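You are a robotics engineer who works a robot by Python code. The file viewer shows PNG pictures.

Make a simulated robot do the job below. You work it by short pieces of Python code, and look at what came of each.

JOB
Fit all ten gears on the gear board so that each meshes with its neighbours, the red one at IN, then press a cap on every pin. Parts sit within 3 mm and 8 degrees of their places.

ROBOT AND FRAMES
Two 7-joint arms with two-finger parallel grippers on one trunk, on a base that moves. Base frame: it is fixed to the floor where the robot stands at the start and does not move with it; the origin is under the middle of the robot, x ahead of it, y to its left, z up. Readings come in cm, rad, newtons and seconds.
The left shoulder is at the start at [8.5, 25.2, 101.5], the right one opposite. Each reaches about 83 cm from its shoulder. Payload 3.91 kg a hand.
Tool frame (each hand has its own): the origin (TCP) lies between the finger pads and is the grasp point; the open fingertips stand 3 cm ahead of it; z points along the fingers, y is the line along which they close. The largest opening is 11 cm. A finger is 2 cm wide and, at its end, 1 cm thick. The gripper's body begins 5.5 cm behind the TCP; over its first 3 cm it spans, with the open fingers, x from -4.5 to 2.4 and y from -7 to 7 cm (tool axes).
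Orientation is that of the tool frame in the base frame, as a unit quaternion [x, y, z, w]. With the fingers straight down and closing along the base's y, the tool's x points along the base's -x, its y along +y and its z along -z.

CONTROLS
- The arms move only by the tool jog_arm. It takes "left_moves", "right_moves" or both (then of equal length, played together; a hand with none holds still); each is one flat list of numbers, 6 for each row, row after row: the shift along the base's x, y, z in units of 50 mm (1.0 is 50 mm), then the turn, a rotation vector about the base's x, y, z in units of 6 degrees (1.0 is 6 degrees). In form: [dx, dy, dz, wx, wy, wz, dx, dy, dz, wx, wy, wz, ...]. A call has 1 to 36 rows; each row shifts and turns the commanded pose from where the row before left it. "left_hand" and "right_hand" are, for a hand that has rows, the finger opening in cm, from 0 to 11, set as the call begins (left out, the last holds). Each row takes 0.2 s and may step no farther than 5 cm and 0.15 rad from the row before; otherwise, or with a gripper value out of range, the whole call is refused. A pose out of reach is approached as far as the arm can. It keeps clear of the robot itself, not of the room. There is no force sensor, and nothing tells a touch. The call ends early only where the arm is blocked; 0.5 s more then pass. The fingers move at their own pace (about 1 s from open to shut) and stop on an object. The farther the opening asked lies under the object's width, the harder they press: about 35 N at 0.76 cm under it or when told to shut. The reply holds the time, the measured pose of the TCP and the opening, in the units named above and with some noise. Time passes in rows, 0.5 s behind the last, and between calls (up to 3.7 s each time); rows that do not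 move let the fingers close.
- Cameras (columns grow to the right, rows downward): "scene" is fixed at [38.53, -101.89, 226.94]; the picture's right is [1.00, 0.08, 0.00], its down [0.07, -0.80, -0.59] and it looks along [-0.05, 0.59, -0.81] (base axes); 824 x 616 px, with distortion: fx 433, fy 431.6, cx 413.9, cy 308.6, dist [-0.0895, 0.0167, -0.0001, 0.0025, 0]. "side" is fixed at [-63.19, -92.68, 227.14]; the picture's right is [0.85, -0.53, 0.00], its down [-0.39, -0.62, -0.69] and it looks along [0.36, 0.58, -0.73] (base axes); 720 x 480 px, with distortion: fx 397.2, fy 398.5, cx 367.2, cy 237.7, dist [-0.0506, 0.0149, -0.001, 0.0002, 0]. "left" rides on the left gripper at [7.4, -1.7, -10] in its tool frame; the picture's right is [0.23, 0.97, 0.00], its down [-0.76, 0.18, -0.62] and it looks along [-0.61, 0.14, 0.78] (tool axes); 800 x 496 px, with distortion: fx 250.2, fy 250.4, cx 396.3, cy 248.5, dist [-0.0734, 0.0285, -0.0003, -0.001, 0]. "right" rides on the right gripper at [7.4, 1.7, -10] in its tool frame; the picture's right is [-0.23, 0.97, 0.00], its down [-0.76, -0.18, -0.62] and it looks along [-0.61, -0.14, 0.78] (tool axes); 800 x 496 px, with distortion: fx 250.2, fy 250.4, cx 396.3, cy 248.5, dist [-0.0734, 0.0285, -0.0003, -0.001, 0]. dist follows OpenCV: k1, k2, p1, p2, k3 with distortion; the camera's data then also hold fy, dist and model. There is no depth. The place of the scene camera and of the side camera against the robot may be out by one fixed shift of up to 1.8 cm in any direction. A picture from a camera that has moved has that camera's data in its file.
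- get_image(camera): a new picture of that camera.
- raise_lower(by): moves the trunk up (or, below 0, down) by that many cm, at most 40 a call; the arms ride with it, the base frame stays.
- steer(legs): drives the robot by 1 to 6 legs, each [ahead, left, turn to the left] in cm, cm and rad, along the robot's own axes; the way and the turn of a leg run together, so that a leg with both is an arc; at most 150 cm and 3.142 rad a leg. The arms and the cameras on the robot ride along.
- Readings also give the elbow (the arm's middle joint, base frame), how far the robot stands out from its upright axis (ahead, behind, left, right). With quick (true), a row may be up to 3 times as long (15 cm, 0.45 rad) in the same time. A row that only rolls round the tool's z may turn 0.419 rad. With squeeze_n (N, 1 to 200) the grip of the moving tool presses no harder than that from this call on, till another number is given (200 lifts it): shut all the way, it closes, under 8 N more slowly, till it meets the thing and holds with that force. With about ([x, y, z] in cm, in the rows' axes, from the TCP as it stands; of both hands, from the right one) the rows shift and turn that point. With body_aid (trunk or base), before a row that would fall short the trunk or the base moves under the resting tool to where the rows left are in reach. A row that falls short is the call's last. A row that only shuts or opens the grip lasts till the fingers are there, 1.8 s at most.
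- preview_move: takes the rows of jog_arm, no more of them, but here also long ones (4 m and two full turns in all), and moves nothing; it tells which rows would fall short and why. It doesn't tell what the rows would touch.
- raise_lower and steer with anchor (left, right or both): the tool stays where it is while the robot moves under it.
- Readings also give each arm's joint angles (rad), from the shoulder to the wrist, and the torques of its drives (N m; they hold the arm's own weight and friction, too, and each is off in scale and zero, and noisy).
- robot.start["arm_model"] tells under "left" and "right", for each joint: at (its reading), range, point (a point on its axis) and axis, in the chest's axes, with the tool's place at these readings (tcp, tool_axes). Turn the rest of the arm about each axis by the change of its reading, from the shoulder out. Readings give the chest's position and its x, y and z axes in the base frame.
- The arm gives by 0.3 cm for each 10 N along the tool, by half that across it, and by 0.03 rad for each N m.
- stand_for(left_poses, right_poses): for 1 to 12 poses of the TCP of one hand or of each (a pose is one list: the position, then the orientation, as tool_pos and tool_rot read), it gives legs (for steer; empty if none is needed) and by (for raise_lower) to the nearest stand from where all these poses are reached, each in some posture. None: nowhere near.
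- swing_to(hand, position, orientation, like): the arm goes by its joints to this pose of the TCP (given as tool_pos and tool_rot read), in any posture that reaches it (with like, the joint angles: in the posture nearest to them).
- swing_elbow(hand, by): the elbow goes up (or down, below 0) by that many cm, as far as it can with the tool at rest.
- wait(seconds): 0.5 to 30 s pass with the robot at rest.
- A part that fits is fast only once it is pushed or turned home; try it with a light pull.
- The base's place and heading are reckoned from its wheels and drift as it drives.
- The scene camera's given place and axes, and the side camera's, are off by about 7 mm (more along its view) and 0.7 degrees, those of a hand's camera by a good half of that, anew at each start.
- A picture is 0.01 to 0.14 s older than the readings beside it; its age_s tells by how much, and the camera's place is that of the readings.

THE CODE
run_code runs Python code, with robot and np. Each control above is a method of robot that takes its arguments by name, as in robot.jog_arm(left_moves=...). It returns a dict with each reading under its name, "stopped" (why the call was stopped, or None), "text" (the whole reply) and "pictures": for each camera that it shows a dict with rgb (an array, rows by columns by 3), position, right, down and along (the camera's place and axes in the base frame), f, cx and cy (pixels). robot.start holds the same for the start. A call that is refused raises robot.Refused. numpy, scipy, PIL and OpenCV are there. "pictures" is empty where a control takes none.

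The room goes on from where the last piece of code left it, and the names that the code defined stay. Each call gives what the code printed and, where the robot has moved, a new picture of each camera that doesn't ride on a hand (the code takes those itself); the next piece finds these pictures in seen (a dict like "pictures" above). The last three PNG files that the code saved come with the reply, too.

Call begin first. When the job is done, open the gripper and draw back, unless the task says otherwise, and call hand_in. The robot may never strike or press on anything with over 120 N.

Request:
begin()

```text
The code runs in /workdir/runs/start0.
time: 0.0
left_tool_pos: [43.31, -0.5, 116.04]
left_tool_rot: [-0.001, 1.0, 0.0, 0.0]
left_grip_width: 11.0
left_joint angles: [2.765, 0.103, -1.29, 1.293, 2.091, -2.011, 1.395]
left_joint torques: [13.65, 2.65, 5.98, -2.13, 0.01, 0.02, 0.24]
left_elbow: [35.78, 25.64, 120.8]
right_tool_pos: [28.52, -43.74, 114.75]
right_tool_rot: [0.0, 1.0, 0.001, 0.003]
right_grip_width: 10.96
right_joint angles: [1.098, 2.211, 0.129, 1.897, 2.386, -1.934, 0.361]
right_joint torques: [1.18, 10.39, 6.33, -2.72, -0.11, 0.26, 0.03]
right_elbow: [1.44, -51.77, 120.57]
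trunk travel left (down, up): [-27.5, 23.9]
robot x, y, heading: [0.19, 0.2, -0.001]
stands out: [47.8, 31.9, 33.0, 59.4]
chest position: [6.86, -0.02, 102.64]
chest axes: [[0.82, 0.0, -0.5723], [0.0, 1.0, 0.0], [0.5723, 0.0, 0.82]]
at 0 s; pictures: scene, side
```

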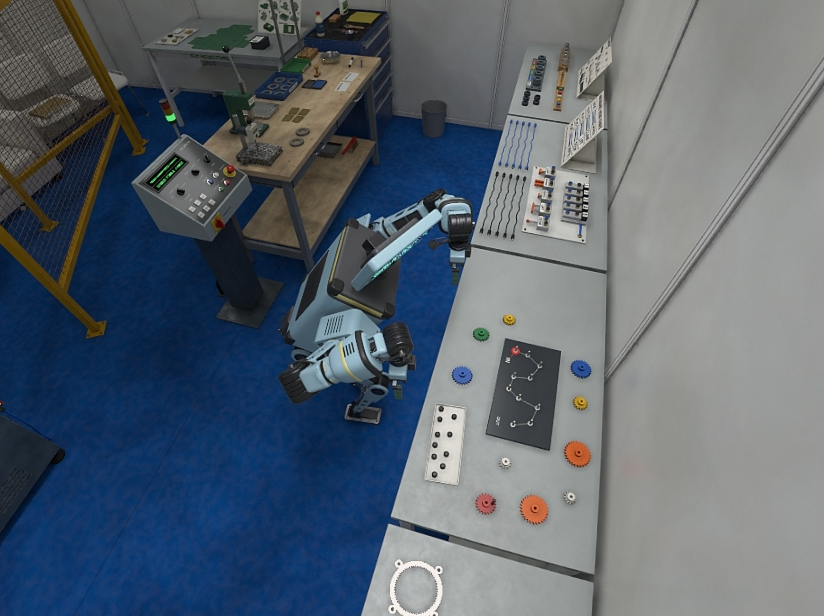

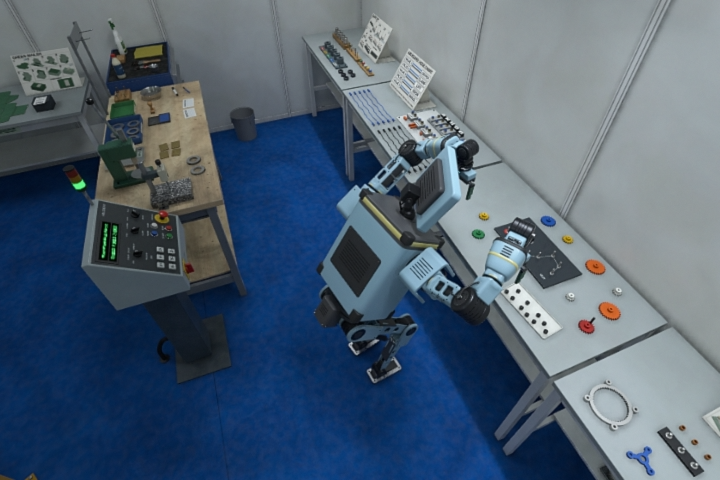

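```python
import numpy as np, cv2
from PIL import Image
s=robot.start
for k,v in s.items():
    if k!='pictures': print(k, v)
for k,v in s['pictures'].items():
    print(k,{a:(b if a!='rgb' else b.shape) for a,b in v.items()})
im=s['pictures']['scene']['rgb']
Image.fromarray(im[290:560,400:620]).resize((880,1080),Image.LANCZOS).save('a.png')
r=robot.get_image(camera='left'); print(r.keys()); Image.fromarray(r['pictures']['left']['rgb']).save('b.png')
print({a:(b if a!='rgb' else b.shape) for a,b in r['pictures']['left'].items()})
r=robot.get_image(camera='right'); Image.fromarray(r['pictures']['right']['rgb']).save('c.png')
print(r['text'])
```

```text
stopped None
text time: 0.0
left_tool_pos: [43.31, -0.5, 116.04]
left_tool_rot: [-0.001, 1.0, 0.0, 0.0]
left_grip_width: 11.0
left_joint angles: [2.765, 0.103, -1.29, 1.293, 2.091, -2.011, 1.395]
left_joint torques: [13.65, 2.65, 5.98, -2.13, 0.01, 0.02, 0.24]
left_elbow: [35.78, 25.64, 120.8]
right_tool_pos: [28.52, -43.74, 114.75]
right_tool_rot: [0.0, 1.0, 0.001, 0.003]
right_grip_width: 10.96
right_joint angles: [1.098, 2.211, 0.129, 1.897, 2.386, -1.934, 0.361]
right_joint torques: [1.18, 10.39, 6.33, -2.72, -0.11, 0.26, 0.03]
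right_elbow: [1.44, -51.77, 120.57]
trunk travel left (down, up): [-27.5, 23.9]
robot x, y, heading: [0.19, 0.2, -0.001]
stands out: [47.8, 31.9, 33.0, 59.4]
chest position: [6.86, -0.02, 102.64]
chest axes: [[0.82, 0.0, -0.5723], [0.0, 1.0, 0.0], [0.5723, 0.0, 0.82]]
time 0.0
left_tool_pos [43.31, -0.5, 116.04]
left_tool_rot [-0.001, 1.0, 0.0, 0.0]
left_grip_width 11.0
left_joint angles [2.765, 0.103, -1.29, 1.293, 2.091, -2.011, 1.395]
left_joint torques [13.65, 2.65, 5.98, -2.13, 0.01, 0.02, 0.24]
left_elbow [35.78, 25.64, 120.8]
right_tool_pos [28.52, -43.74, 114.75]
right_tool_rot [0.0, 1.0, 0.001, 0.003]
right_grip_width 10.96
right_joint angles [1.098, 2.211, 0.129, 1.897, 2.386, -1.934, 0.361]
right_joint torques [1.18, 10.39, 6.33, -2.72, -0.11, 0.26, 0.03]
right_elbow [1.44, -51.77, 120.57]
trunk travel left (down, up) [-27.5, 23.9]
robot x, y, heading [0.19, 0.2, -0.001]
stands out [47.8, 31.9, 33.0, 59.4]
chest position [6.86, -0.02, 102.64]
chest axes [[0.82, 0.0, -0.5723], [0.0, 1.0, 0.0], [0.5723, 0.0, 0.82]]
arm_model {'left': {'at': [2.76478, 0.1035, -1.2898, 1.29346, 2.0909, -2.0101, 1.39452], 'range': [[-1.15192, 2.96706], [-0.40143, 2.56563], [-2.56563, 2.56563], [0.03491, 2.51327], [-2.86234, 2.86234], [-2.00713, 2.00713], [-3.00197, 3.00197]], 'point': [[2.0, 18.2, 0.0], [2.0, 25.2, 0.0], [5.65, 26.23, 9.23], [13.52, 25.77, 31.36], [13.65, 18.1, 38.2], [11.29, -0.51, 47.39], [14.44, -0.51, 42.88]], 'axis': [[0.0, -1.0, 0.0], [-0.9298, 0.0, 0.368], [-0.366, -0.1034, -0.9248], [0.9039, -0.2759, -0.3269], [0.1127, 0.8908, -0.4402], [-0.8073, -0.1762, -0.5633], [-0.5723, 0.0003, 0.8201]], 'slides': [False, False, False, False, False, False, False], 'tcp': [22.17, -0.51, 31.81], 'tool_axes': [[-0.8201, -0.0009, -0.5723], [-0.0006, 1.0, -0.0007], [0.5723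, -0.0003, -0.8201]]}, 'right': {'at': [1.09834, 2.21186, 0.12915, 1.89647, 2.38517, -1.9347, 0.36163], 'range': [[-1.15192, 2.96706], [-0.40143, 2.56563], [-2.56563, 2.56563], [0.03491, 2.51327], [-2.86234, 2.86234], [-2.00713, 2.00713], [-3.00197, 3.00197]], 'point': [[2.0, -18.2, 0.0], [2.0, -25.2, 0.0], [-3.32, -33.2, 2.72], [-14.64, -51.64, 11.85], [-10.79, -50.61, 21.32], [-0.12, -43.73, 37.91], [3.04, -43.72, 33.41]], 'axis': [[0.0, -1.0, 0.0], [-0.4552, 0.0, -0.8904], [-0.5325, -0.8015, 0.2722], [-0.7663, 0.593, 0.2471], [0.5109, 0.3293, 0.7941], [0.29, -0.9356, 0.2015], [0.5744, 0.0018, -0.8185]], 'slides': [False, False, False, False, False, False, False], 'tcp': [10.8, -43.69, 22.36], 'tool_axes': [[-0.8185, 0.0008, -0.5744], [-0.0004, 1.0, 0.0019], [0.5744, 0.0018, -0.8185]]}}
scene {'position': array([  38.53, -101.89,  226.94]), 'right': array([0.9965, 0.084 , 0.    ]), 'down': array([ 0.0678, -0.8044, -0.5903]), 'along': array([-0.0496,  0.5882, -0.8072]), 'f': 433.0, 'cx': 413.9, 'cy': 308.6, 'fy': 431.6, 'dist': array([-0.0895,  0.0167, -0.0001,  0.0025,  0.    ]), 'model': 'radial', 'age_s': 0.103, 'rgb': (616, 824, 3)}
right {'position': array([ 21.03, -42.03, 124.94]), 'right': array([0.2273, 0.9739, 0.0028]), 'down': array([ 0.7605, -0.1793,  0.624 ]), 'along': array([ 0.6081, -0.1397, -0.7814]), 'f': 250.2, 'cx': 396.3, 'cy': 248.5, 'fy': 250.4, 'dist': array([-0.0734,  0.0285, -0.0003, -0.001 ,  0.    ]), 'model': 'radial', 'age_s': 0.096, 'rgb': (496, 800, 3)}
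left {'position': array([ 35.89,  -2.34, 126.08]), 'right': array([-2.278e-01,  9.737e-01, -6.000e-04]), 'down': array([0.7616, 0.1786, 0.623 ]), 'along': array([ 0.6067,  0.1415, -0.7822]), 'f': 250.2, 'cx': 396.3, 'cy': 248.5, 'fy': 250.4, 'dist': array([-0.0734,  0.0285, -0.0003, -0.001 ,  0.    ]), 'model': 'radial', 'age_s': 0.101, 'rgb': (496, 800, 3)}
side {'position': array([-63.19, -92.68, 227.14]), 'right': array([ 0.847 , -0.5315,  0.    ]), 'down': array([-0.3871, -0.6169, -0.6853]), 'along': array([ 0.3643,  0.5805, -0.7282]), 'f': 397.2, 'cx': 367.2, 'cy': 237.7, 'fy': 398.5, 'dist': array([-0.0506,  0.0149, -0.001 ,  0.0002,  0.    ]), 'model': 'radial', 'age_s': 0.104, 'rgb': (480, 720, 3)}
dict_keys(['stopped', 'text', 'taken', 'pictures'])
{'position': array([ 35.89,  -2.34, 126.08]), 'right': array([-2.278e-01,  9.737e-01, -6.000e-04]), 'down': array([0.7616, 0.1786, 0.623 ]), 'along': array([ 0.6067,  0.1415, -0.7822]), 'f': 250.2, 'cx': 396.3, 'cy': 248.5, 'fy': 250.4, 'dist': array([-0.0734,  0.0285, -0.0003, -0.001 ,  0.    ]), 'model': 'radial', 'age_s': 0.101, 'rgb': (496, 800, 3)}
taken
at 0 s; pictures: a.png, b.png, c.png
```

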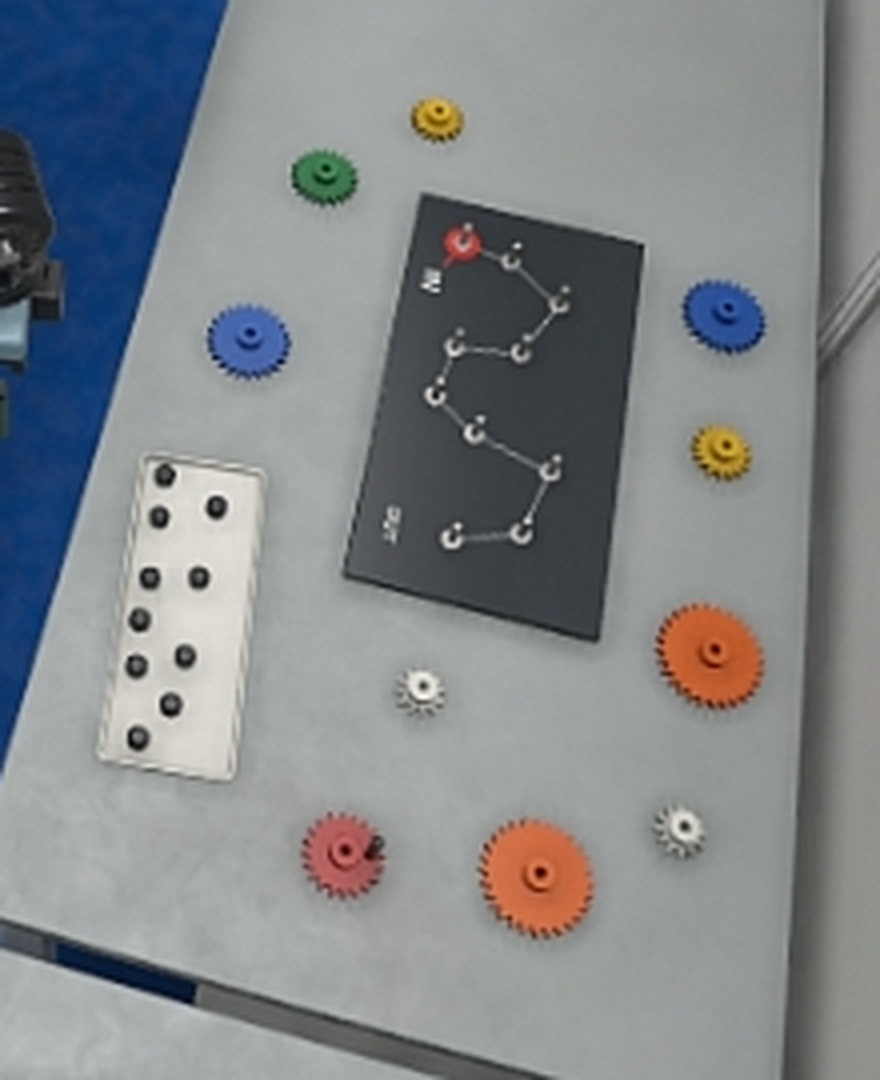

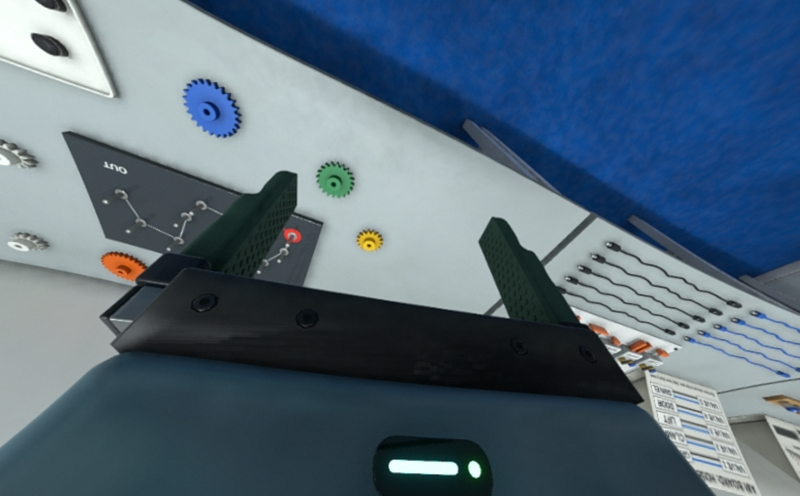

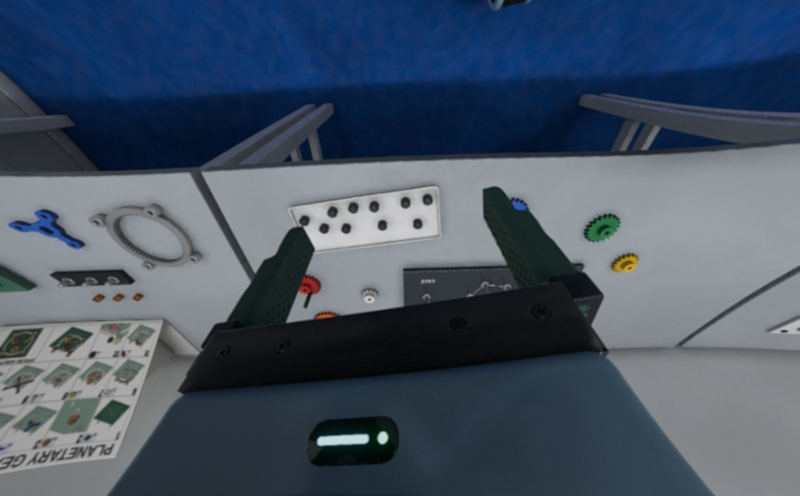

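```python
from scipy.spatial.transform import Rotation as Rot
from scipy.optimize import least_squares
import pickle
def Kd(c):
    return np.array([[c['f'],0,c['cx']],[0,c['fy'],c['cy']],[0,0,1.]]), np.array(c['dist'],float)
def Rc(c):
    M=np.array([c['right'],c['down'],c['along']],float)
    u,_,vt=np.linalg.svd(M); return u@vt
def proj(c,P):
    P=np.atleast_2d(np.array(P,float)); X=(P-np.array(c['position']))@Rc(c).T
    x=X[:,0]/X[:,2]; y=X[:,1]/X[:,2]; k1,k2,p1,p2,k3=c['dist']
    r2=x*x+y*y; d=1+k1*r2+k2*r2*r2+k3*r2**3
    xd=x*d+2*p1*x*y+p2*(r2+2*x*x); yd=y*d+p1*(r2+2*y*y)+2*p2*x*y
    return np.stack([c['f']*xd+c['cx'],c['fy']*yd+c['cy']],1)
def ray(c,uv):
    uv=np.atleast_2d(np.array(uv,float)); K,d=Kd(c)
    p=cv2.undistortPointsIter(uv.reshape(-1,1,2),K,d,None,None,(cv2.TERM_CRITERIA_COUNT|cv2.TERM_CRITERIA_EPS,100,1e-9)).reshape(-1,2)
    v=np.c_[p,np.ones(len(p))]@Rc(c); return v/np.linalg.norm(v,axis=1,keepdims=True)
def onz(c,uv,z):
    v=ray(c,uv); o=np.array(c['position']); t=(z-o[2])/v[:,2]; return o+v*t[:,None]
def tri(obs):
    A=np.zeros((3,3));b=np.zeros(3)
    for c,uv in obs:
        v=ray(c,uv)[0]; M=np.eye(3)-np.outer(v,v); A+=M; b+=M@np.array(c['position'])
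    P=np.linalg.solve(A,b); return P,[np.round(proj(c,P)[0]-uv,1) for c,uv in obs]
S0=s['pictures']
sc,sd,cl,cr=S0['scene'],S0['side'],S0['left'],S0['right']
def z2(u,v): return (400+u/4-0.375,290+v/4-0.375)
print('green',tri([(sc,z2(324,178)),(sd,(478,234)),(cl,(335,180)),(cr,(602,227))]))
print('yellow',tri([(sc,z2(437,120)),(sd,(483,216)),(cl,(370,240)),(cr,(625,263))]))
G0=dict(green=(324,178),yel1=(437,120),blue1=(249,342),blue2=(724,317),yel2=(721,452),or1=(709,656),wh1=(420,692),wh2=(679,830),or2=(535,878),red=(343,855))
```

```text
green (array([55.89185043, -8.10817308, 85.22133199]), [array([-2.2, -1.5]), array([2.2, 1.6]), array([3.1, 3.9]), array([ 0.5, -0.6])])
yellow (array([6.74537843e+01, 4.66731763e-02, 8.49964716e+01]), [array([-1.7, -1.7]), array([2.6, 1.6]), array([2.8, 3. ]), array([ 0.3, -1.9])])
at 0 s; pictures: none, as the robot has not moved
```

```python
for k,v in G0.items(): print(k,onz(sc,z2(*v),85.5)[0].round(1))
pins0=[(463,243),(511,261),(559,305),(521,353),(455,347),(435,395),(474,433),(549,471),(521,533),(452,538)]
P0=np.array([onz(sc,z2(*v),85.5)[0] for v in pins0]); print(P0.round(1)); print(np.linalg.norm(np.diff(P0,axis=0),axis=1).round(2))
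for v in [(421,193),(645,243),(598,640),(343,573),(143,452),(268,470),(233,780),(98,760)]: print(onz(sc,z2(*v),85)[0].round(1))
for v in [(473,246),(606,270),(593,573),(391,517)]: print('table',onz(sc,v,84.5)[0].round(1))
caps0=[(164,475),(216,507),(159,517),(150,577),(198,577),(140,619),(185,656),(136,665),(171,705),(138,738)]
print(np.array([onz(sc,z2(*v),86)[0] for v in caps0]).round(1))
```

```text
green [56.7 -8.9 85.5]
yel1 [68.  -1.1 85.5]
blue1 [ 49.8 -27.4  85.5]
blue2 [ 93.8 -21.4  85.5]
yel2 [ 91.7 -35.1  85.5]
or1 [ 88.4 -53.6  85.5]
wh1 [ 64.3 -58.3  85.5]
wh2 [ 84.4 -67.8  85.5]
or2 [ 72.8 -72.2  85.5]
red [ 58.  -71.5  85.5]
[[ 69.8 -15.2  85.5]
 [ 74.3 -16.9  85.5]
 [ 78.5 -21.3  85.5]
 [ 74.6 -26.6  85.5]
 [ 68.6 -26.4  85.5]
 [ 66.5 -31.4  85.5]
 [ 69.9 -34.9  85.5]
 [ 76.3 -38.   85.5]
 [ 73.4 -43.9  85.5]
 [ 67.5 -44.8  85.5]]
[4.73 6.07 6.57 6.01 5.39 4.79 7.14 6.57 6.01]
[66.2 -9.6 85. ]
[ 87.5 -13.5  85. ]
[ 79.4 -52.7  85. ]
[ 58.2 -48.5  85. ]
[ 40.8 -38.8  85. ]
[ 51.7 -39.6  85. ]
[ 49.4 -66.3  85. ]
[ 38.7 -65.6  85. ]
table [53.7 39.6 84.5]
table [112.8  30.3  84.5]
table [ 89.5 -88.9  84.5]
table [ 29.4 -77.7  84.5]
[[ 42.7 -41.2  86. ]
 [ 47.3 -43.8  86. ]
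 [ 42.4 -45.1  86. ]
 [ 42.  -50.5  86. ]
 [ 46.  -50.1  86. ]
 [ 41.3 -54.1  86. ]
 [ 45.2 -56.9  86. ]
 [ 41.2 -58.   86. ]
 [ 44.2 -61.   86. ]
 [ 41.7 -63.9  86. ]]
at 0 s; pictures: none, as the robot has not moved
```

```python
def Rdown(yaw_deg):
    return Rot.from_euler('z',yaw_deg,degrees=True)*Rot.from_quat([0,1,0,0])
def pose(p,yaw=-11.7): return [float(x) for x in p]+[float(x) for x in Rdown(yaw).as_quat()]
GP={k:onz(sc,z2(*v),85.5)[0] for k,v in G0.items()}
def pz(p,z): return [p[0],p[1],z]
for name,keys in [('all',list(GP)),('far right',['or1','wh1','wh2','or2','red']),('left',['green','yel1','blue1','blue2','yel2'])]:
    ps=[pose(pz(GP[k],89)) for k in keys]+[pose(pz(P0[0],90)),pose(pz(P0[7],90))]
    for h in ['left','right']:
        try:
            r=robot.stand_for(**{h+'_poses':ps}); print(name,h,r['text'])
        except robot.Refused as e: print(e)
r=robot.stand_for(left_poses=[pose(pz(GP[k],89)) for k in ['green','yel1','blue1','blue2','yel2']]+[pose(pz(P0[0],90)),pose(pz(P0[7],90))],right_poses=[pose(pz(GP[k],89)) for k in ['or1','wh1','wh2','or2','red']]+[pose(pz(P0[0],90)),pose(pz(P0[7],90))]); print(r)
Image.fromarray(sd['rgb'][120:400,280:560]).resize((980,980),Image.LANCZOS).save('a.png')
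Image.fromarray(sc['rgb'][170:450,250:530]).resize((980,980),Image.LANCZOS).save('b.png')
```

```text
all left legs: None
by: None
all right legs: None
by: None
far right left legs: [[15.0, -45.0, 0.0], [0.0, 0.0, -1.047]]
by: 10.0
far right right legs: [[30.0, -22.5, 0.0]]
by: 10.0
left left legs: [[15.0, -7.5, 0.0], [0.0, 0.0, -1.571]]
by: -20.0
left right legs: None
by: None
{'stopped': None, 'text': 'legs: None\nby: None', 'legs': None, 'by': None, 'pictures': {}}
at 0 s; pictures: scene, side, a.png, b.png
```

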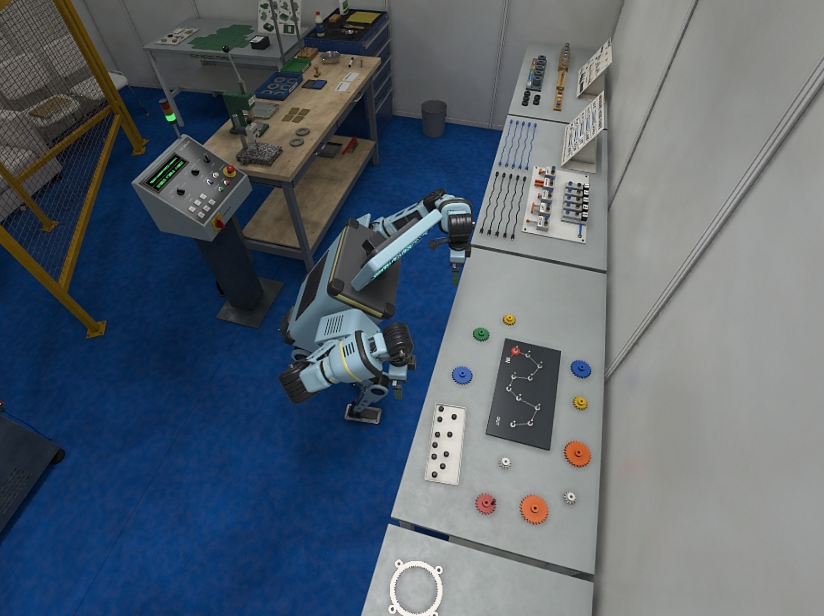

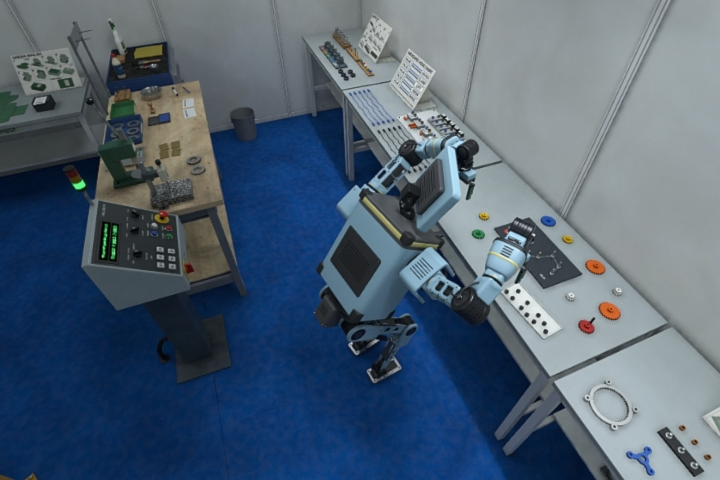

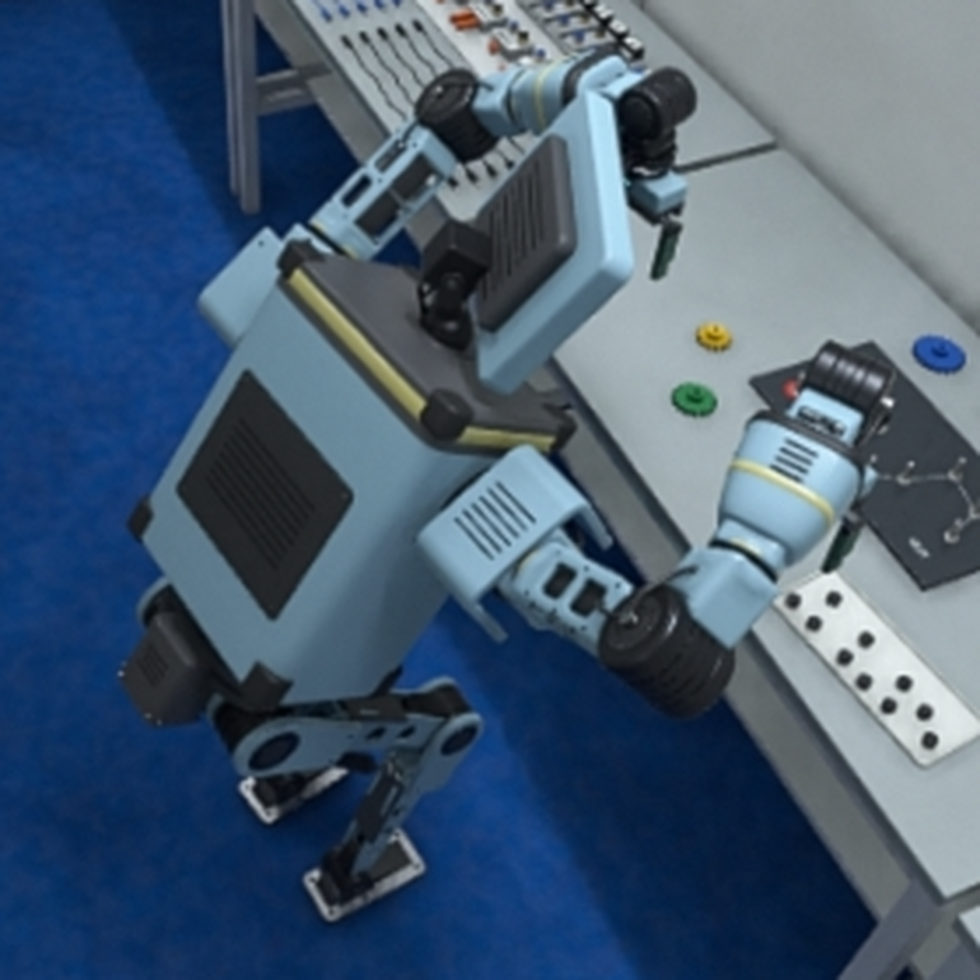

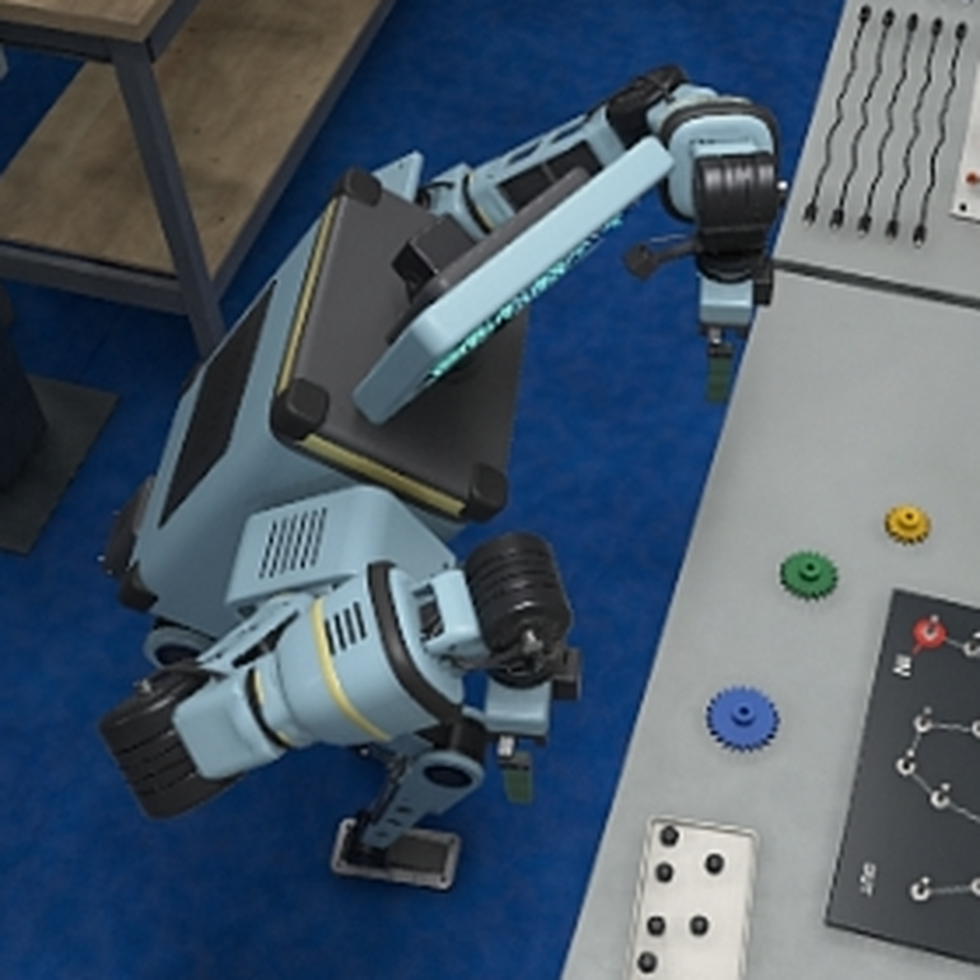

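```python
r=robot.raise_lower(by=10); print(r['text'])
```

```text
time: 1.8
left_tool_pos: [43.37, -0.47, 126.05]
left_tool_rot: [-0.001, 1.0, 0.0, -0.001]
left_grip_width: 11.0
left_joint angles: [2.684, 0.086, -1.332, 1.211, 2.087, -2.011, 1.319]
left_joint torques: [14.43, 2.47, 6.07, -2.38, 0.08, -0.09, 0.19]
left_elbow: [33.97, 25.08, 130.53]
right_tool_pos: [28.56, -43.7, 124.73]
right_tool_rot: [0.0, 1.0, 0.001, 0.0]
right_grip_width: 10.96
right_joint angles: [0.897, 2.169, 0.237, 1.848, 2.356, -1.967, 0.394]
right_joint torques: [2.44, 11.34, 6.79, -2.81, -0.01, 0.2, 0.0]
right_elbow: [2.29, -51.93, 130.19]
trunk travel left (down, up): [-37.5, 13.9]
robot x, y, heading: [0.2, 0.2, -0.001]
stands out: [47.9, 30.0, 32.4, 60.1]
chest position: [5.23, -0.07, 111.96]
chest axes: [[0.8741, 0.0001, -0.4858], [0.0, 1.0, 0.0], [0.4858, 0.0, 0.8741]]
at 2 s; pictures: scene, side
```

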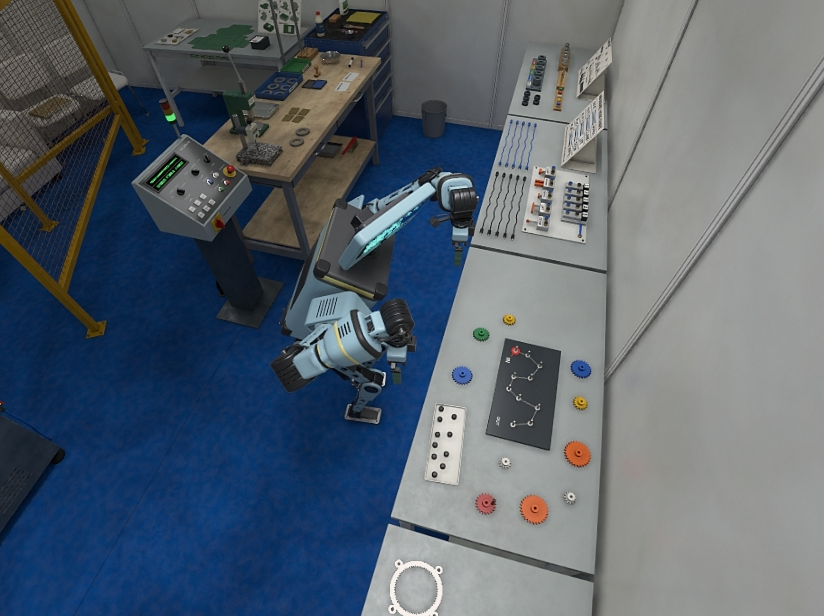

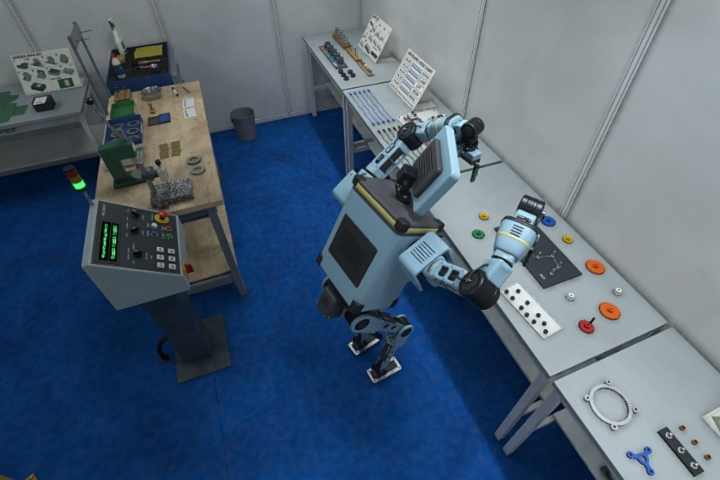

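```python
r=robot.steer(legs=[[0,0,-0.204],[0,-14,0],[24,0,0]]); print(r['text'])
```

```text
time: 6.4
left_tool_pos: [62.9, -27.67, 126.12]
left_tool_rot: [0.099, 0.995, 0.001, -0.001]
left_grip_width: 11.0
left_joint angles: [2.686, 0.086, -1.332, 1.21, 2.089, -2.012, 1.319]
left_joint torques: [13.81, 3.44, 5.73, -1.79, 0.02, 0.04, 0.23]
left_elbow: [58.78, -0.55, 130.37]
right_tool_pos: [39.88, -67.2, 124.8]
right_tool_rot: [0.099, 0.995, 0.0, 0.001]
right_grip_width: 10.96
right_joint angles: [0.897, 2.169, 0.237, 1.847, 2.356, -1.967, 0.393]
right_joint torques: [2.12, 10.77, 6.41, -2.6, -0.12, 0.27, 0.03]
right_elbow: [12.53, -70.41, 129.93]
trunk travel left (down, up): [-37.4, 14.0]
robot x, y, heading: [20.65, -18.74, -0.196]
stands out: [47.7, 30.0, 32.4, 60.1]
chest position: [25.68, -19.72, 111.95]
chest axes: [[0.8574, -0.1717, -0.4851], [0.1964, 0.9805, 0.0], [0.4757, -0.0953, 0.8744]]
at 6 s; pictures: scene, side
```

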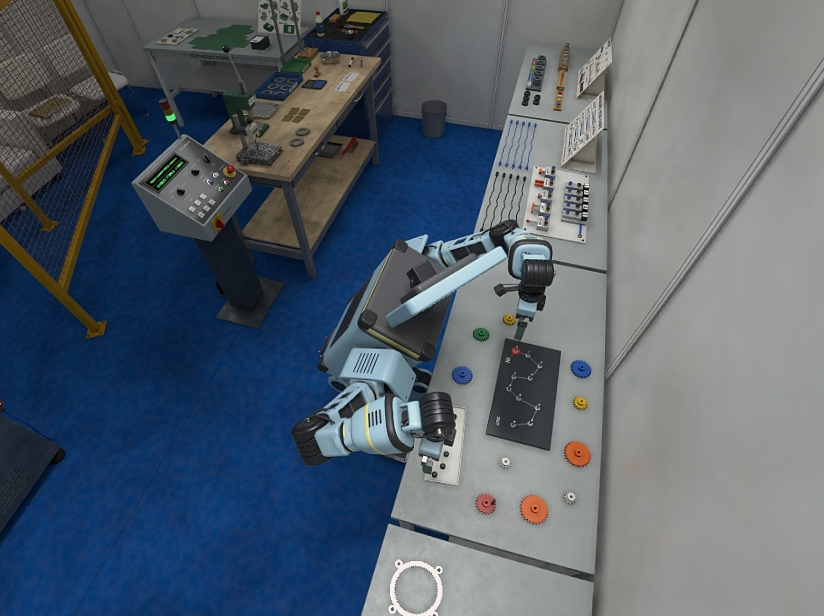

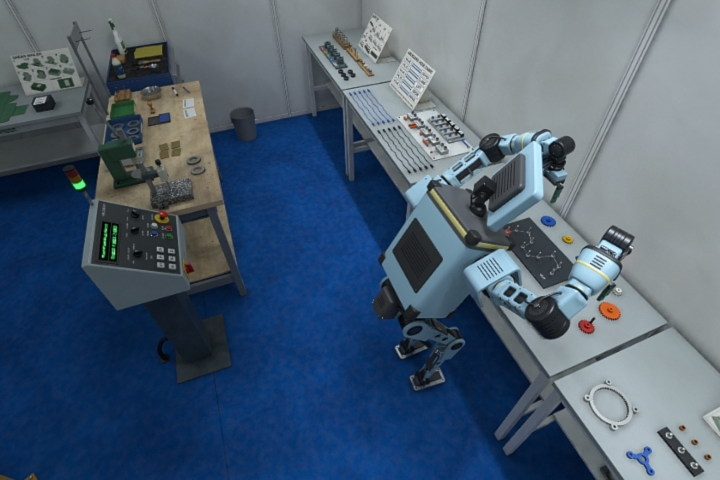

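```python
ST={}
def upd(r):
    global ST
    if 'right_tool_pos' in r: ST=r
    if r.get('stopped'): print('STOPPED:',r['stopped'])
    return r
upd(r)
def cur(h='right'): return np.array(ST[h+'_tool_pos'],float), Rot.from_quat(ST[h+'_tool_rot'])
def rows_between(p0,R0,p1,R1,step=3.0,astep=0.12):
    dp=np.array(p1,float)-p0; dr=(R1*R0.inv()).as_rotvec()
    n=int(max(1,np.ceil(np.linalg.norm(dp)/step-1e-9),np.ceil(np.linalg.norm(dr)/astep-1e-9)))
    return [list(dp/n/5)+list(np.degrees(dr)/n/6)]*n
def jog(rows,h='right',grip=None,**kw):
    r=None
    for i in range(0,len(rows),36):
        a={h+'_moves':[float(x) for row in rows[i:i+36] for x in row]}
        if grip is not None: a[h+'_hand']=float(grip)
        r=upd(robot.jog_arm(**a,**kw))
        if r['stopped']: break
    return r
def goto(p,R=None,h='right',grip=None,step=3.0,astep=0.12,**kw):
    p0,R0=cur(h)
    if R is None: R=R0
    return jog(rows_between(p0,R0,p,R,step,astep),h,grip,**kw)
def preview(p,R=None,h='right'):
    p0,R0=cur(h)
    if R is None: R=R0
    rows=rows_between(p0,R0,p,R,4.9,0.149)
    r=robot.preview_move(**{h+'_moves':[float(x) for row in rows for x in row]}); return r['text']
def yawof(R): 
    x=R.apply([-1,0,0]); return np.degrees(np.arctan2(x[1],x[0]))
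def show(h='right'):
    p,R=cur(h); print(h,p,'yaw %.2f'%yawof(R),'tilt',np.degrees(R.apply([0,0,1])[:2]).round(2),'w',ST[h+'_grip_width'],'q',ST[h+'_joint angles'])
def snap(h='right'): return robot.get_image(camera=h)['pictures'][h]
def save(c,name,box=None,k=1):
    im=c['rgb'] if isinstance(c,dict) else c
    if box is not None: im=im[max(0,int(box[1])):int(box[3]),max(0,int(box[0])):int(box[2])]
    I=Image.fromarray(np.ascontiguousarray(im))
    if k!=1: I=I.resize((int(I.width*k),int(I.height*k)),Image.BICUBIC)
    I.save(name)
print(preview([62,12,112],Rdown(-11.7),'left'))
print(preview([68,-32,105],Rdown(-11.7),'right'))
```

```text
every row is in reach
right hand would fall short: row 9, 10, 11 (row 9: joint 2 at its end (1 is at the shoulder); short by 2.0 cm and 0.0 rad; another posture of the arm reaches the last pose; with body_aid the robot looks for a place from which the rows are in reach)
at 6 s; pictures: scene, side
```

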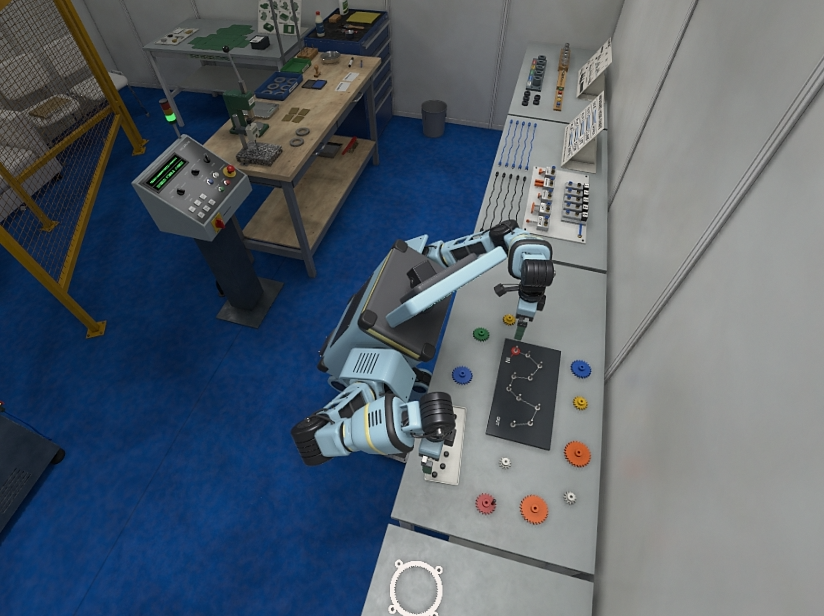

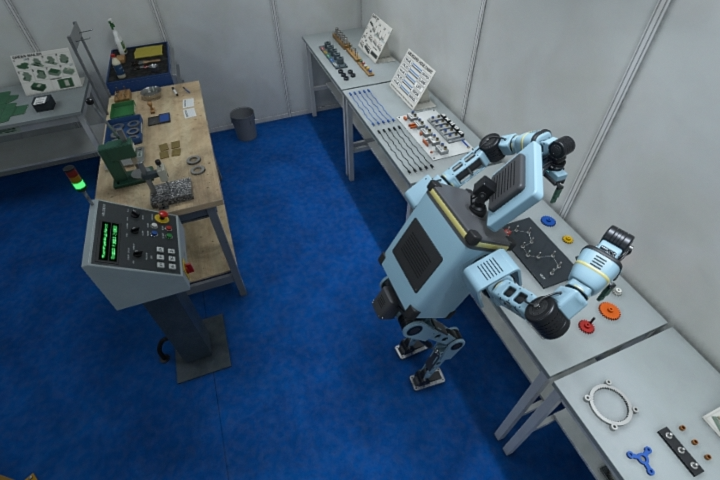

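```python
AM=robot.start['arm_model']
def chest():
    return np.array(ST['chest position']), np.array(ST['chest axes']).T
def fk(h,q,ch=None):
    m=AM[h]; R=np.eye(3); t=np.zeros(3); el=None; axes=[];pts=[]
    for i in range(7):
        a=np.array(m['axis'][i]); a/=np.linalg.norm(a); p=np.array(m['point'][i])
        axes.append(R@a); pts.append(R@p+t)
        Ri=Rot.from_rotvec(a*(q[i]-m['at'][i])).as_matrix()
        t=t+R@(p-Ri@p); R=R@Ri
    cp,cR=ch if ch is not None else chest()
    P=cp+cR@(R@np.array(m['tcp'])+t); Rt=cR@R@np.array(m['tool_axes']).T
    return P,Rt,[cp+cR@p for p in pts],[cR@a for a in axes]
for h in ['left','right']:
    P,Rt,pts,_=fk(h,ST[h+'_joint angles']); print(P,ST[h+'_tool_pos'],pts[3],ST[h+'_elbow'])
def jac(h,q,ch=None):
    P,Rt,pts,ax=fk(h,q,ch)
    return np.array([np.r_[np.cross(a,P-p),a] for p,a in zip(pts,ax)]).T
def ik(h,p,R,q0,ch=None,w=0.3):
    rg=np.array(AM[h]['range']); mid=rg.mean(1); hw=(rg[:,1]-rg[:,0])/2
    def f(q):
        P,Rt,_,_=fk(h,q,ch)
        return np.r_[(P-p)*3,60*(Rot.from_matrix(Rt)*R.inv()).as_rotvec(),w*((q-mid)/hw)**3]
    o=least_squares(f,np.clip(q0,rg[:,0]+1e-3,rg[:,1]-1e-3),bounds=(rg[:,0],rg[:,1]),max_nfev=100)
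    q=o.x; return q,np.linalg.norm(o.fun[:6]),np.minimum(q-rg[:,0],rg[:,1]-q)
rng=np.random.default_rng(0)
rg=np.array(AM['right']['range'])
for tgt in [[72,-28,89]]:
    for i in range(16):
        q,e,mg=ik('right',np.array(tgt,float),Rdown(-11.7),rng.uniform(rg[:,0],rg[:,1]))
        if e<0.1: print(q.round(2),round(e,3),mg.min().round(2),fk('right',q)[2][3].round(0))
```

```text
[ 62.90714594 -27.65888353 126.12998087] [62.9, -27.67, 126.12] [ 58.81276747  -0.70409303 130.65888096] [58.78, -0.55, 130.37]
[ 39.97475433 -67.16344826 124.78780991] [39.88, -67.2, 124.8] [ 12.56021886 -70.4328493  129.95750982] [12.53, -70.41, 129.93]
[ 2.08  0.15 -1.66  1.42  1.58 -1.48  1.28] 0.001 0.53 [ 55. -53. 111.]
[ 2.12  0.15 -1.72  1.42 -1.51  1.44 -1.87] 0.001 0.55 [ 55. -53. 112.]
[ 2.12  0.15 -1.72  1.42 -1.51  1.44 -1.87] 0.001 0.55 [ 55. -53. 112.]
[ 2.12  0.15 -1.72  1.42 -1.51  1.44 -1.87] 0.001 0.55 [ 55. -53. 112.]
[ 2.08  0.15 -1.66  1.42  1.58 -1.48  1.28] 0.001 0.53 [ 55. -53. 111.]
[ 2.12  0.15 -1.72  1.42 -1.51  1.44 -1.87] 0.001 0.55 [ 55. -53. 112.]
[ 2.08  0.15 -1.66  1.42  1.58 -1.48  1.28] 0.001 0.53 [ 55. -53. 111.]
at 6 s; pictures: none, as the robot has not moved
```

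```python
goto([64,14,116],Rdown(-11.7),'left',step=4.5); show('left')
QL=[2.08,0.15,-1.66,1.42,1.58,-1.48,1.28]
q,e,mg=ik('right',np.array([70,-34,105.]),Rdown(-11.7),np.array(QL)); print(q,e,mg)
r=upd(robot.swing_to(hand='right',position=[70,-34,105],orientation=[float(x) for x in Rdown(-11.7).as_quat()],like=[float(x) for x in q])); print(r['text'])
c=snap(); save(c,'a.png',k=1.5)
```

```text
left [ 64.06  11.08 116.61] yaw -11.36 tilt [-0.11  0.01] w 11.0 q [2.96, 1.239, -1.796, 1.962, 2.094, -2.014, 0.812]
[ 2.38912057  0.31786925 -1.60165884  1.52070283  1.86217965 -1.65173138
  1.21649848] 0.0010040737512600532 [0.57793943 0.71929925 0.96397116 0.99256717 1.00016035 0.35539862
 1.78547152]
Traceback (most recent call last):
  File "code9", line 5, in <module>
    r=upd(robot.swing_to(hand='right',position=[70,-34,105],orientation=[float(x) for x in Rdown(-11.7).as_quat()],like=[float(x) for x in q])); print(r['text'])
          ~~~~~~~~~~~~~~^^^^^^^^^^^^^^^^^^^^^^^^^^^^^^^^^^^^^^^^^^^^^^^^^^^^^^^^^^^^^^^^^^^^^^^^^^^^^^^^^^^^^^^^^^^^^^^^^^^^^^^^^^^^^^^^^^^^^^
Refused: it found no way there; nothing moved
at 9 s; pictures: scene, side
```

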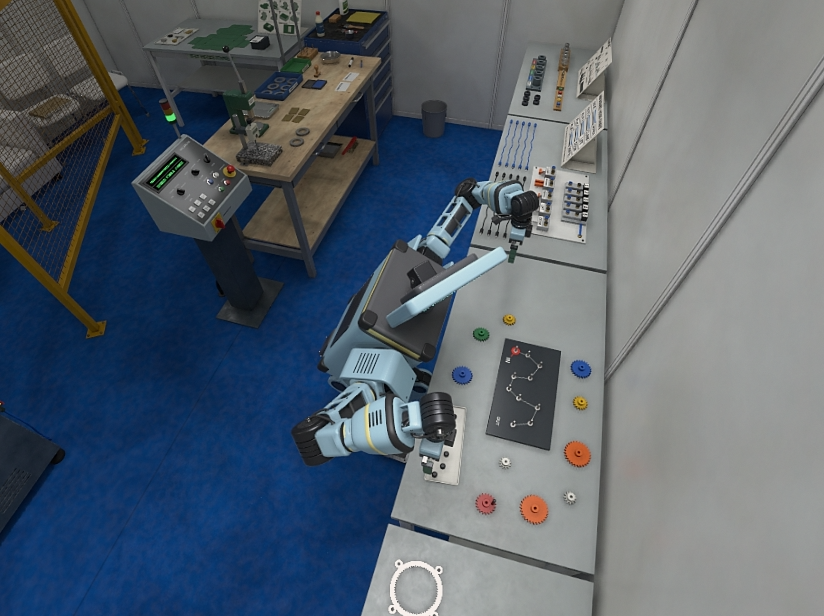

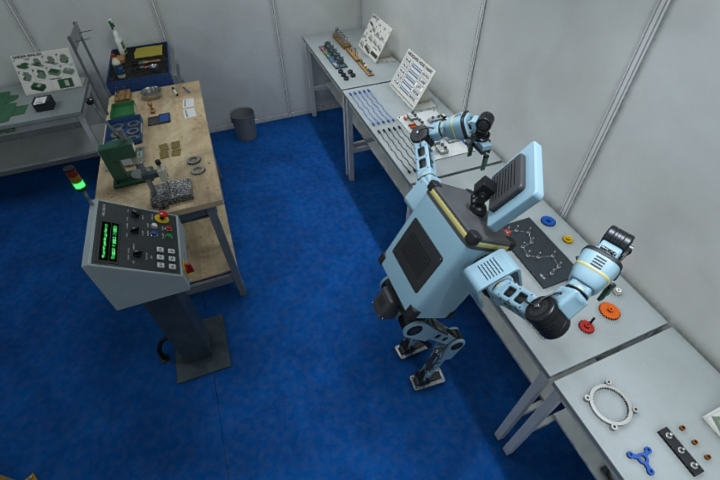

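```python
show()
for p in [[55,-70,105],[62,-62,105],[70,-55,105],[75,-45,102],[50,-70,103]]:
    print(p,preview(p,Rdown(-11.7)))
    q,e,mg=ik('right',np.array(p,float),Rdown(-11.7),np.array(ST['right_joint angles'])); print(q.round(2),e,fk('right',q)[2][3].round(0))
    q,e,mg=ik('right',np.array(p,float),Rdown(-11.7),np.array(QL)); print(q.round(2),e,fk('right',q)[2][3].round(0))
```

```text
right [ 40.01 -67.29 124.95] yaw -11.36 tilt [ 0.11 -0.01] w 10.96 q [0.897, 2.169, 0.239, 1.845, 2.356, -1.967, 0.393]
[55, -70, 105] every row is in reach
[ 0.17  2.04  0.43  1.86  2.01 -1.49  0.46] 0.0006923595598078701 [ 25. -75. 125.]
[ 2.31  1.31 -1.44  1.86  1.73 -1.89  0.58] 0.0017299552925714218 [ 27. -78. 114.]
[62, -62, 105] every row is in reach
[-0.25  2.2   0.88  1.78  2.   -1.5   0.66] 0.0010791077248737575 [ 33. -73. 125.]
[ 2.39  1.05 -1.58  1.78  1.78 -1.79  0.76] 0.0012924141271651443 [ 35. -75. 117.]
[70, -55, 105] every row is in reach
[-0.52  2.45  1.15  1.53  1.98 -1.54  0.75] 0.0022615744490186913 [ 42. -68. 124.]
[ 2.39  0.74 -1.64  1.53  1.79 -1.72  0.8 ] 0.0011014865215868532 [ 43. -70. 119.]
[75, -45, 102] right hand would fall short: row 10 (row 10: joint 2 at its end (1 is at the shoulder); short by 4.8 cm and 0.0 rad; another posture of the arm reaches the last pose; with body_aid the robot looks for a place from which the rows are in reach)
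[-0.86  2.57  1.57  1.52  1.72 -1.59  0.95] 8.093428702069339 [ 48. -66. 117.]
[ 2.32  0.46 -1.64  1.36  1.77 -1.65  0.91] 0.0009436192468392475 [ 50. -63. 118.]
[50, -70, 103] every row is in reach
[ 0.49  1.99  0.09  2.03  1.98 -1.44  0.46] 0.0004677174287818187 [ 20. -75. 125.]
[ 2.09  1.47 -1.22  2.03  1.74 -1.89  0.59] 0.0018369631260150357 [ 22. -78. 112.]
at 9 s; pictures: scene, side
```

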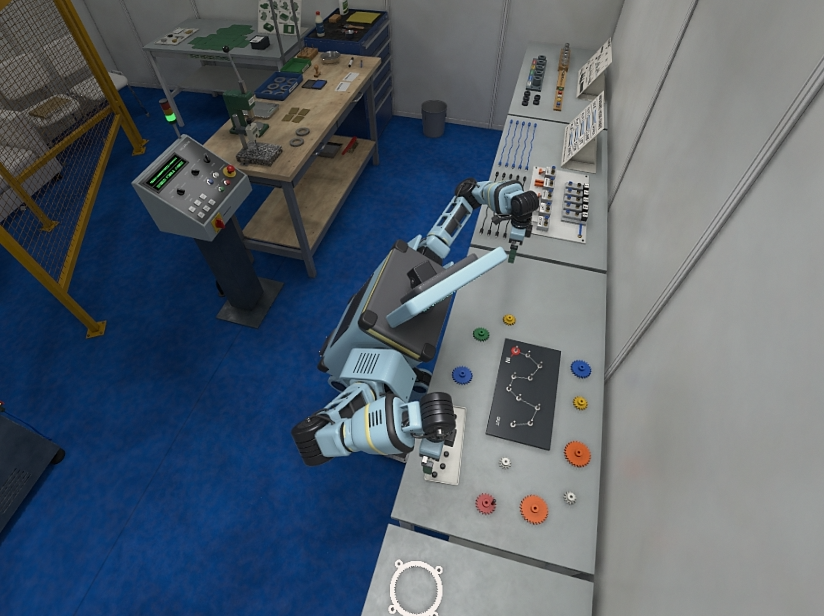

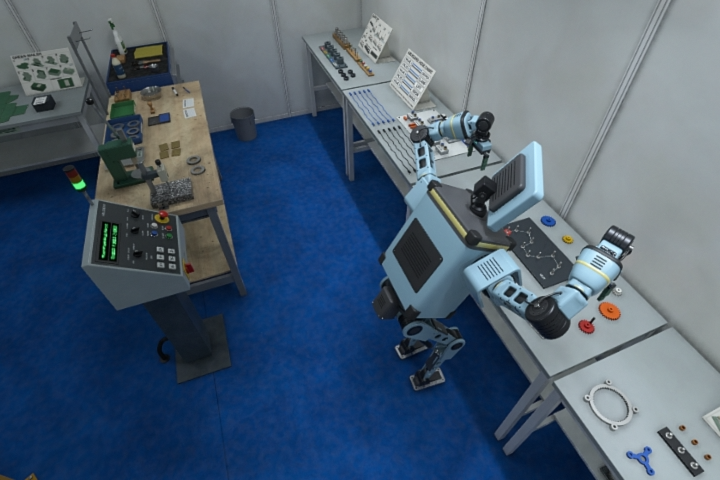

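```python
goto([48,-70,105],Rdown(-11.7),step=4); show(); print(ST['right_elbow'])
r=upd(robot.swing_elbow(hand='right',by=-14)); show(); print(ST['right_elbow'])
print(preview([70,-34,105],Rdown(-11.7)))
```

```text
right [ 47.93 -69.82 104.71] yaw -11.93 tilt [-0.11  0.01] w 10.96 q [0.642, 2.012, -0.021, 2.061, 2.019, -1.477, 0.443]
[17.59, -74.57, 125.51]
right [ 48.03 -69.97 105.05] yaw -11.93 tilt [0.01 0.11] w 10.96 q [-0.384, 1.63, 1.295, 2.061, 1.805, -1.904, 0.592]
[20.37, -77.96, 113.2]
right hand would fall short: row 8, 9 (row 8: joint 2 at its end (1 is at the shoulder); short by 4.1 cm and 0.0 rad; another posture of the arm reaches the last pose; with body_aid the robot looks for a place from which the rows are in reach)
at 14 s; pictures: scene, side
```

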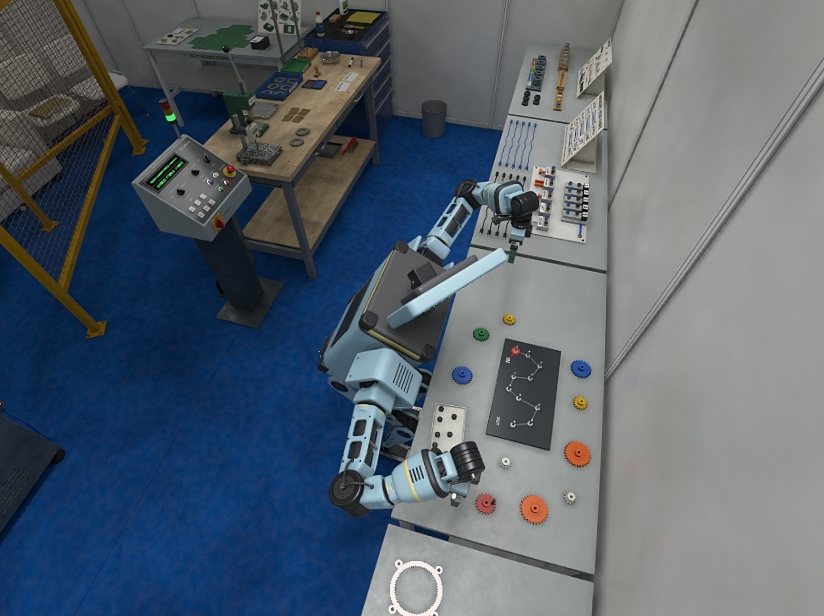

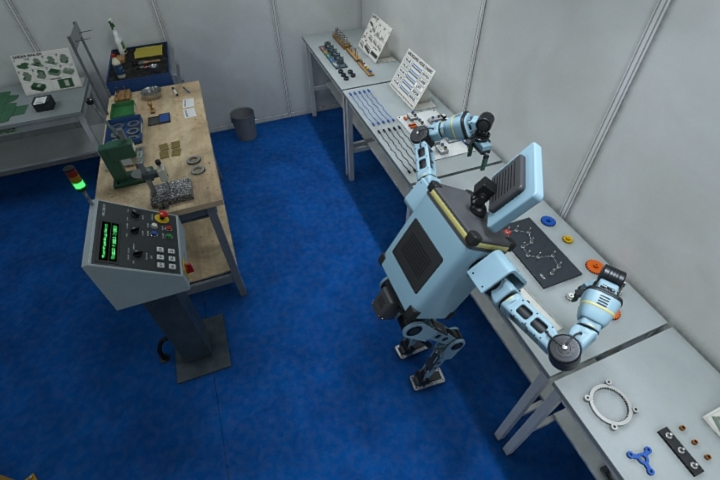

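```python
p,R=cur()
try:
    r=upd(robot.swing_to(hand='right',position=[48,-70,105],orientation=[float(x) for x in Rdown(-11.7).as_quat()],like=[2.3,1.48,-1.4,2.06,1.78,-1.9,0.59])); show(); print(ST['right_elbow'])
    print(preview([70,-34,105],Rdown(-11.7)))
except robot.Refused as e: print(e)
```

```text
right [ 47.99 -69.98 105.05] yaw -11.93 tilt [ 0.34 -0.04] w 10.96 q [-0.654, 1.628, 1.588, 2.058, 1.798, -1.927, 0.595]
[20.34, -78.22, 112.63]
right hand would fall short: row 8, 9 (row 8: joint 2 at its end (1 is at the shoulder); short by 4.1 cm and 0.0 rad; another posture of the arm reaches the last pose; with body_aid the robot looks for a place from which the rows are in reach)
at 20 s; pictures: scene, side
```

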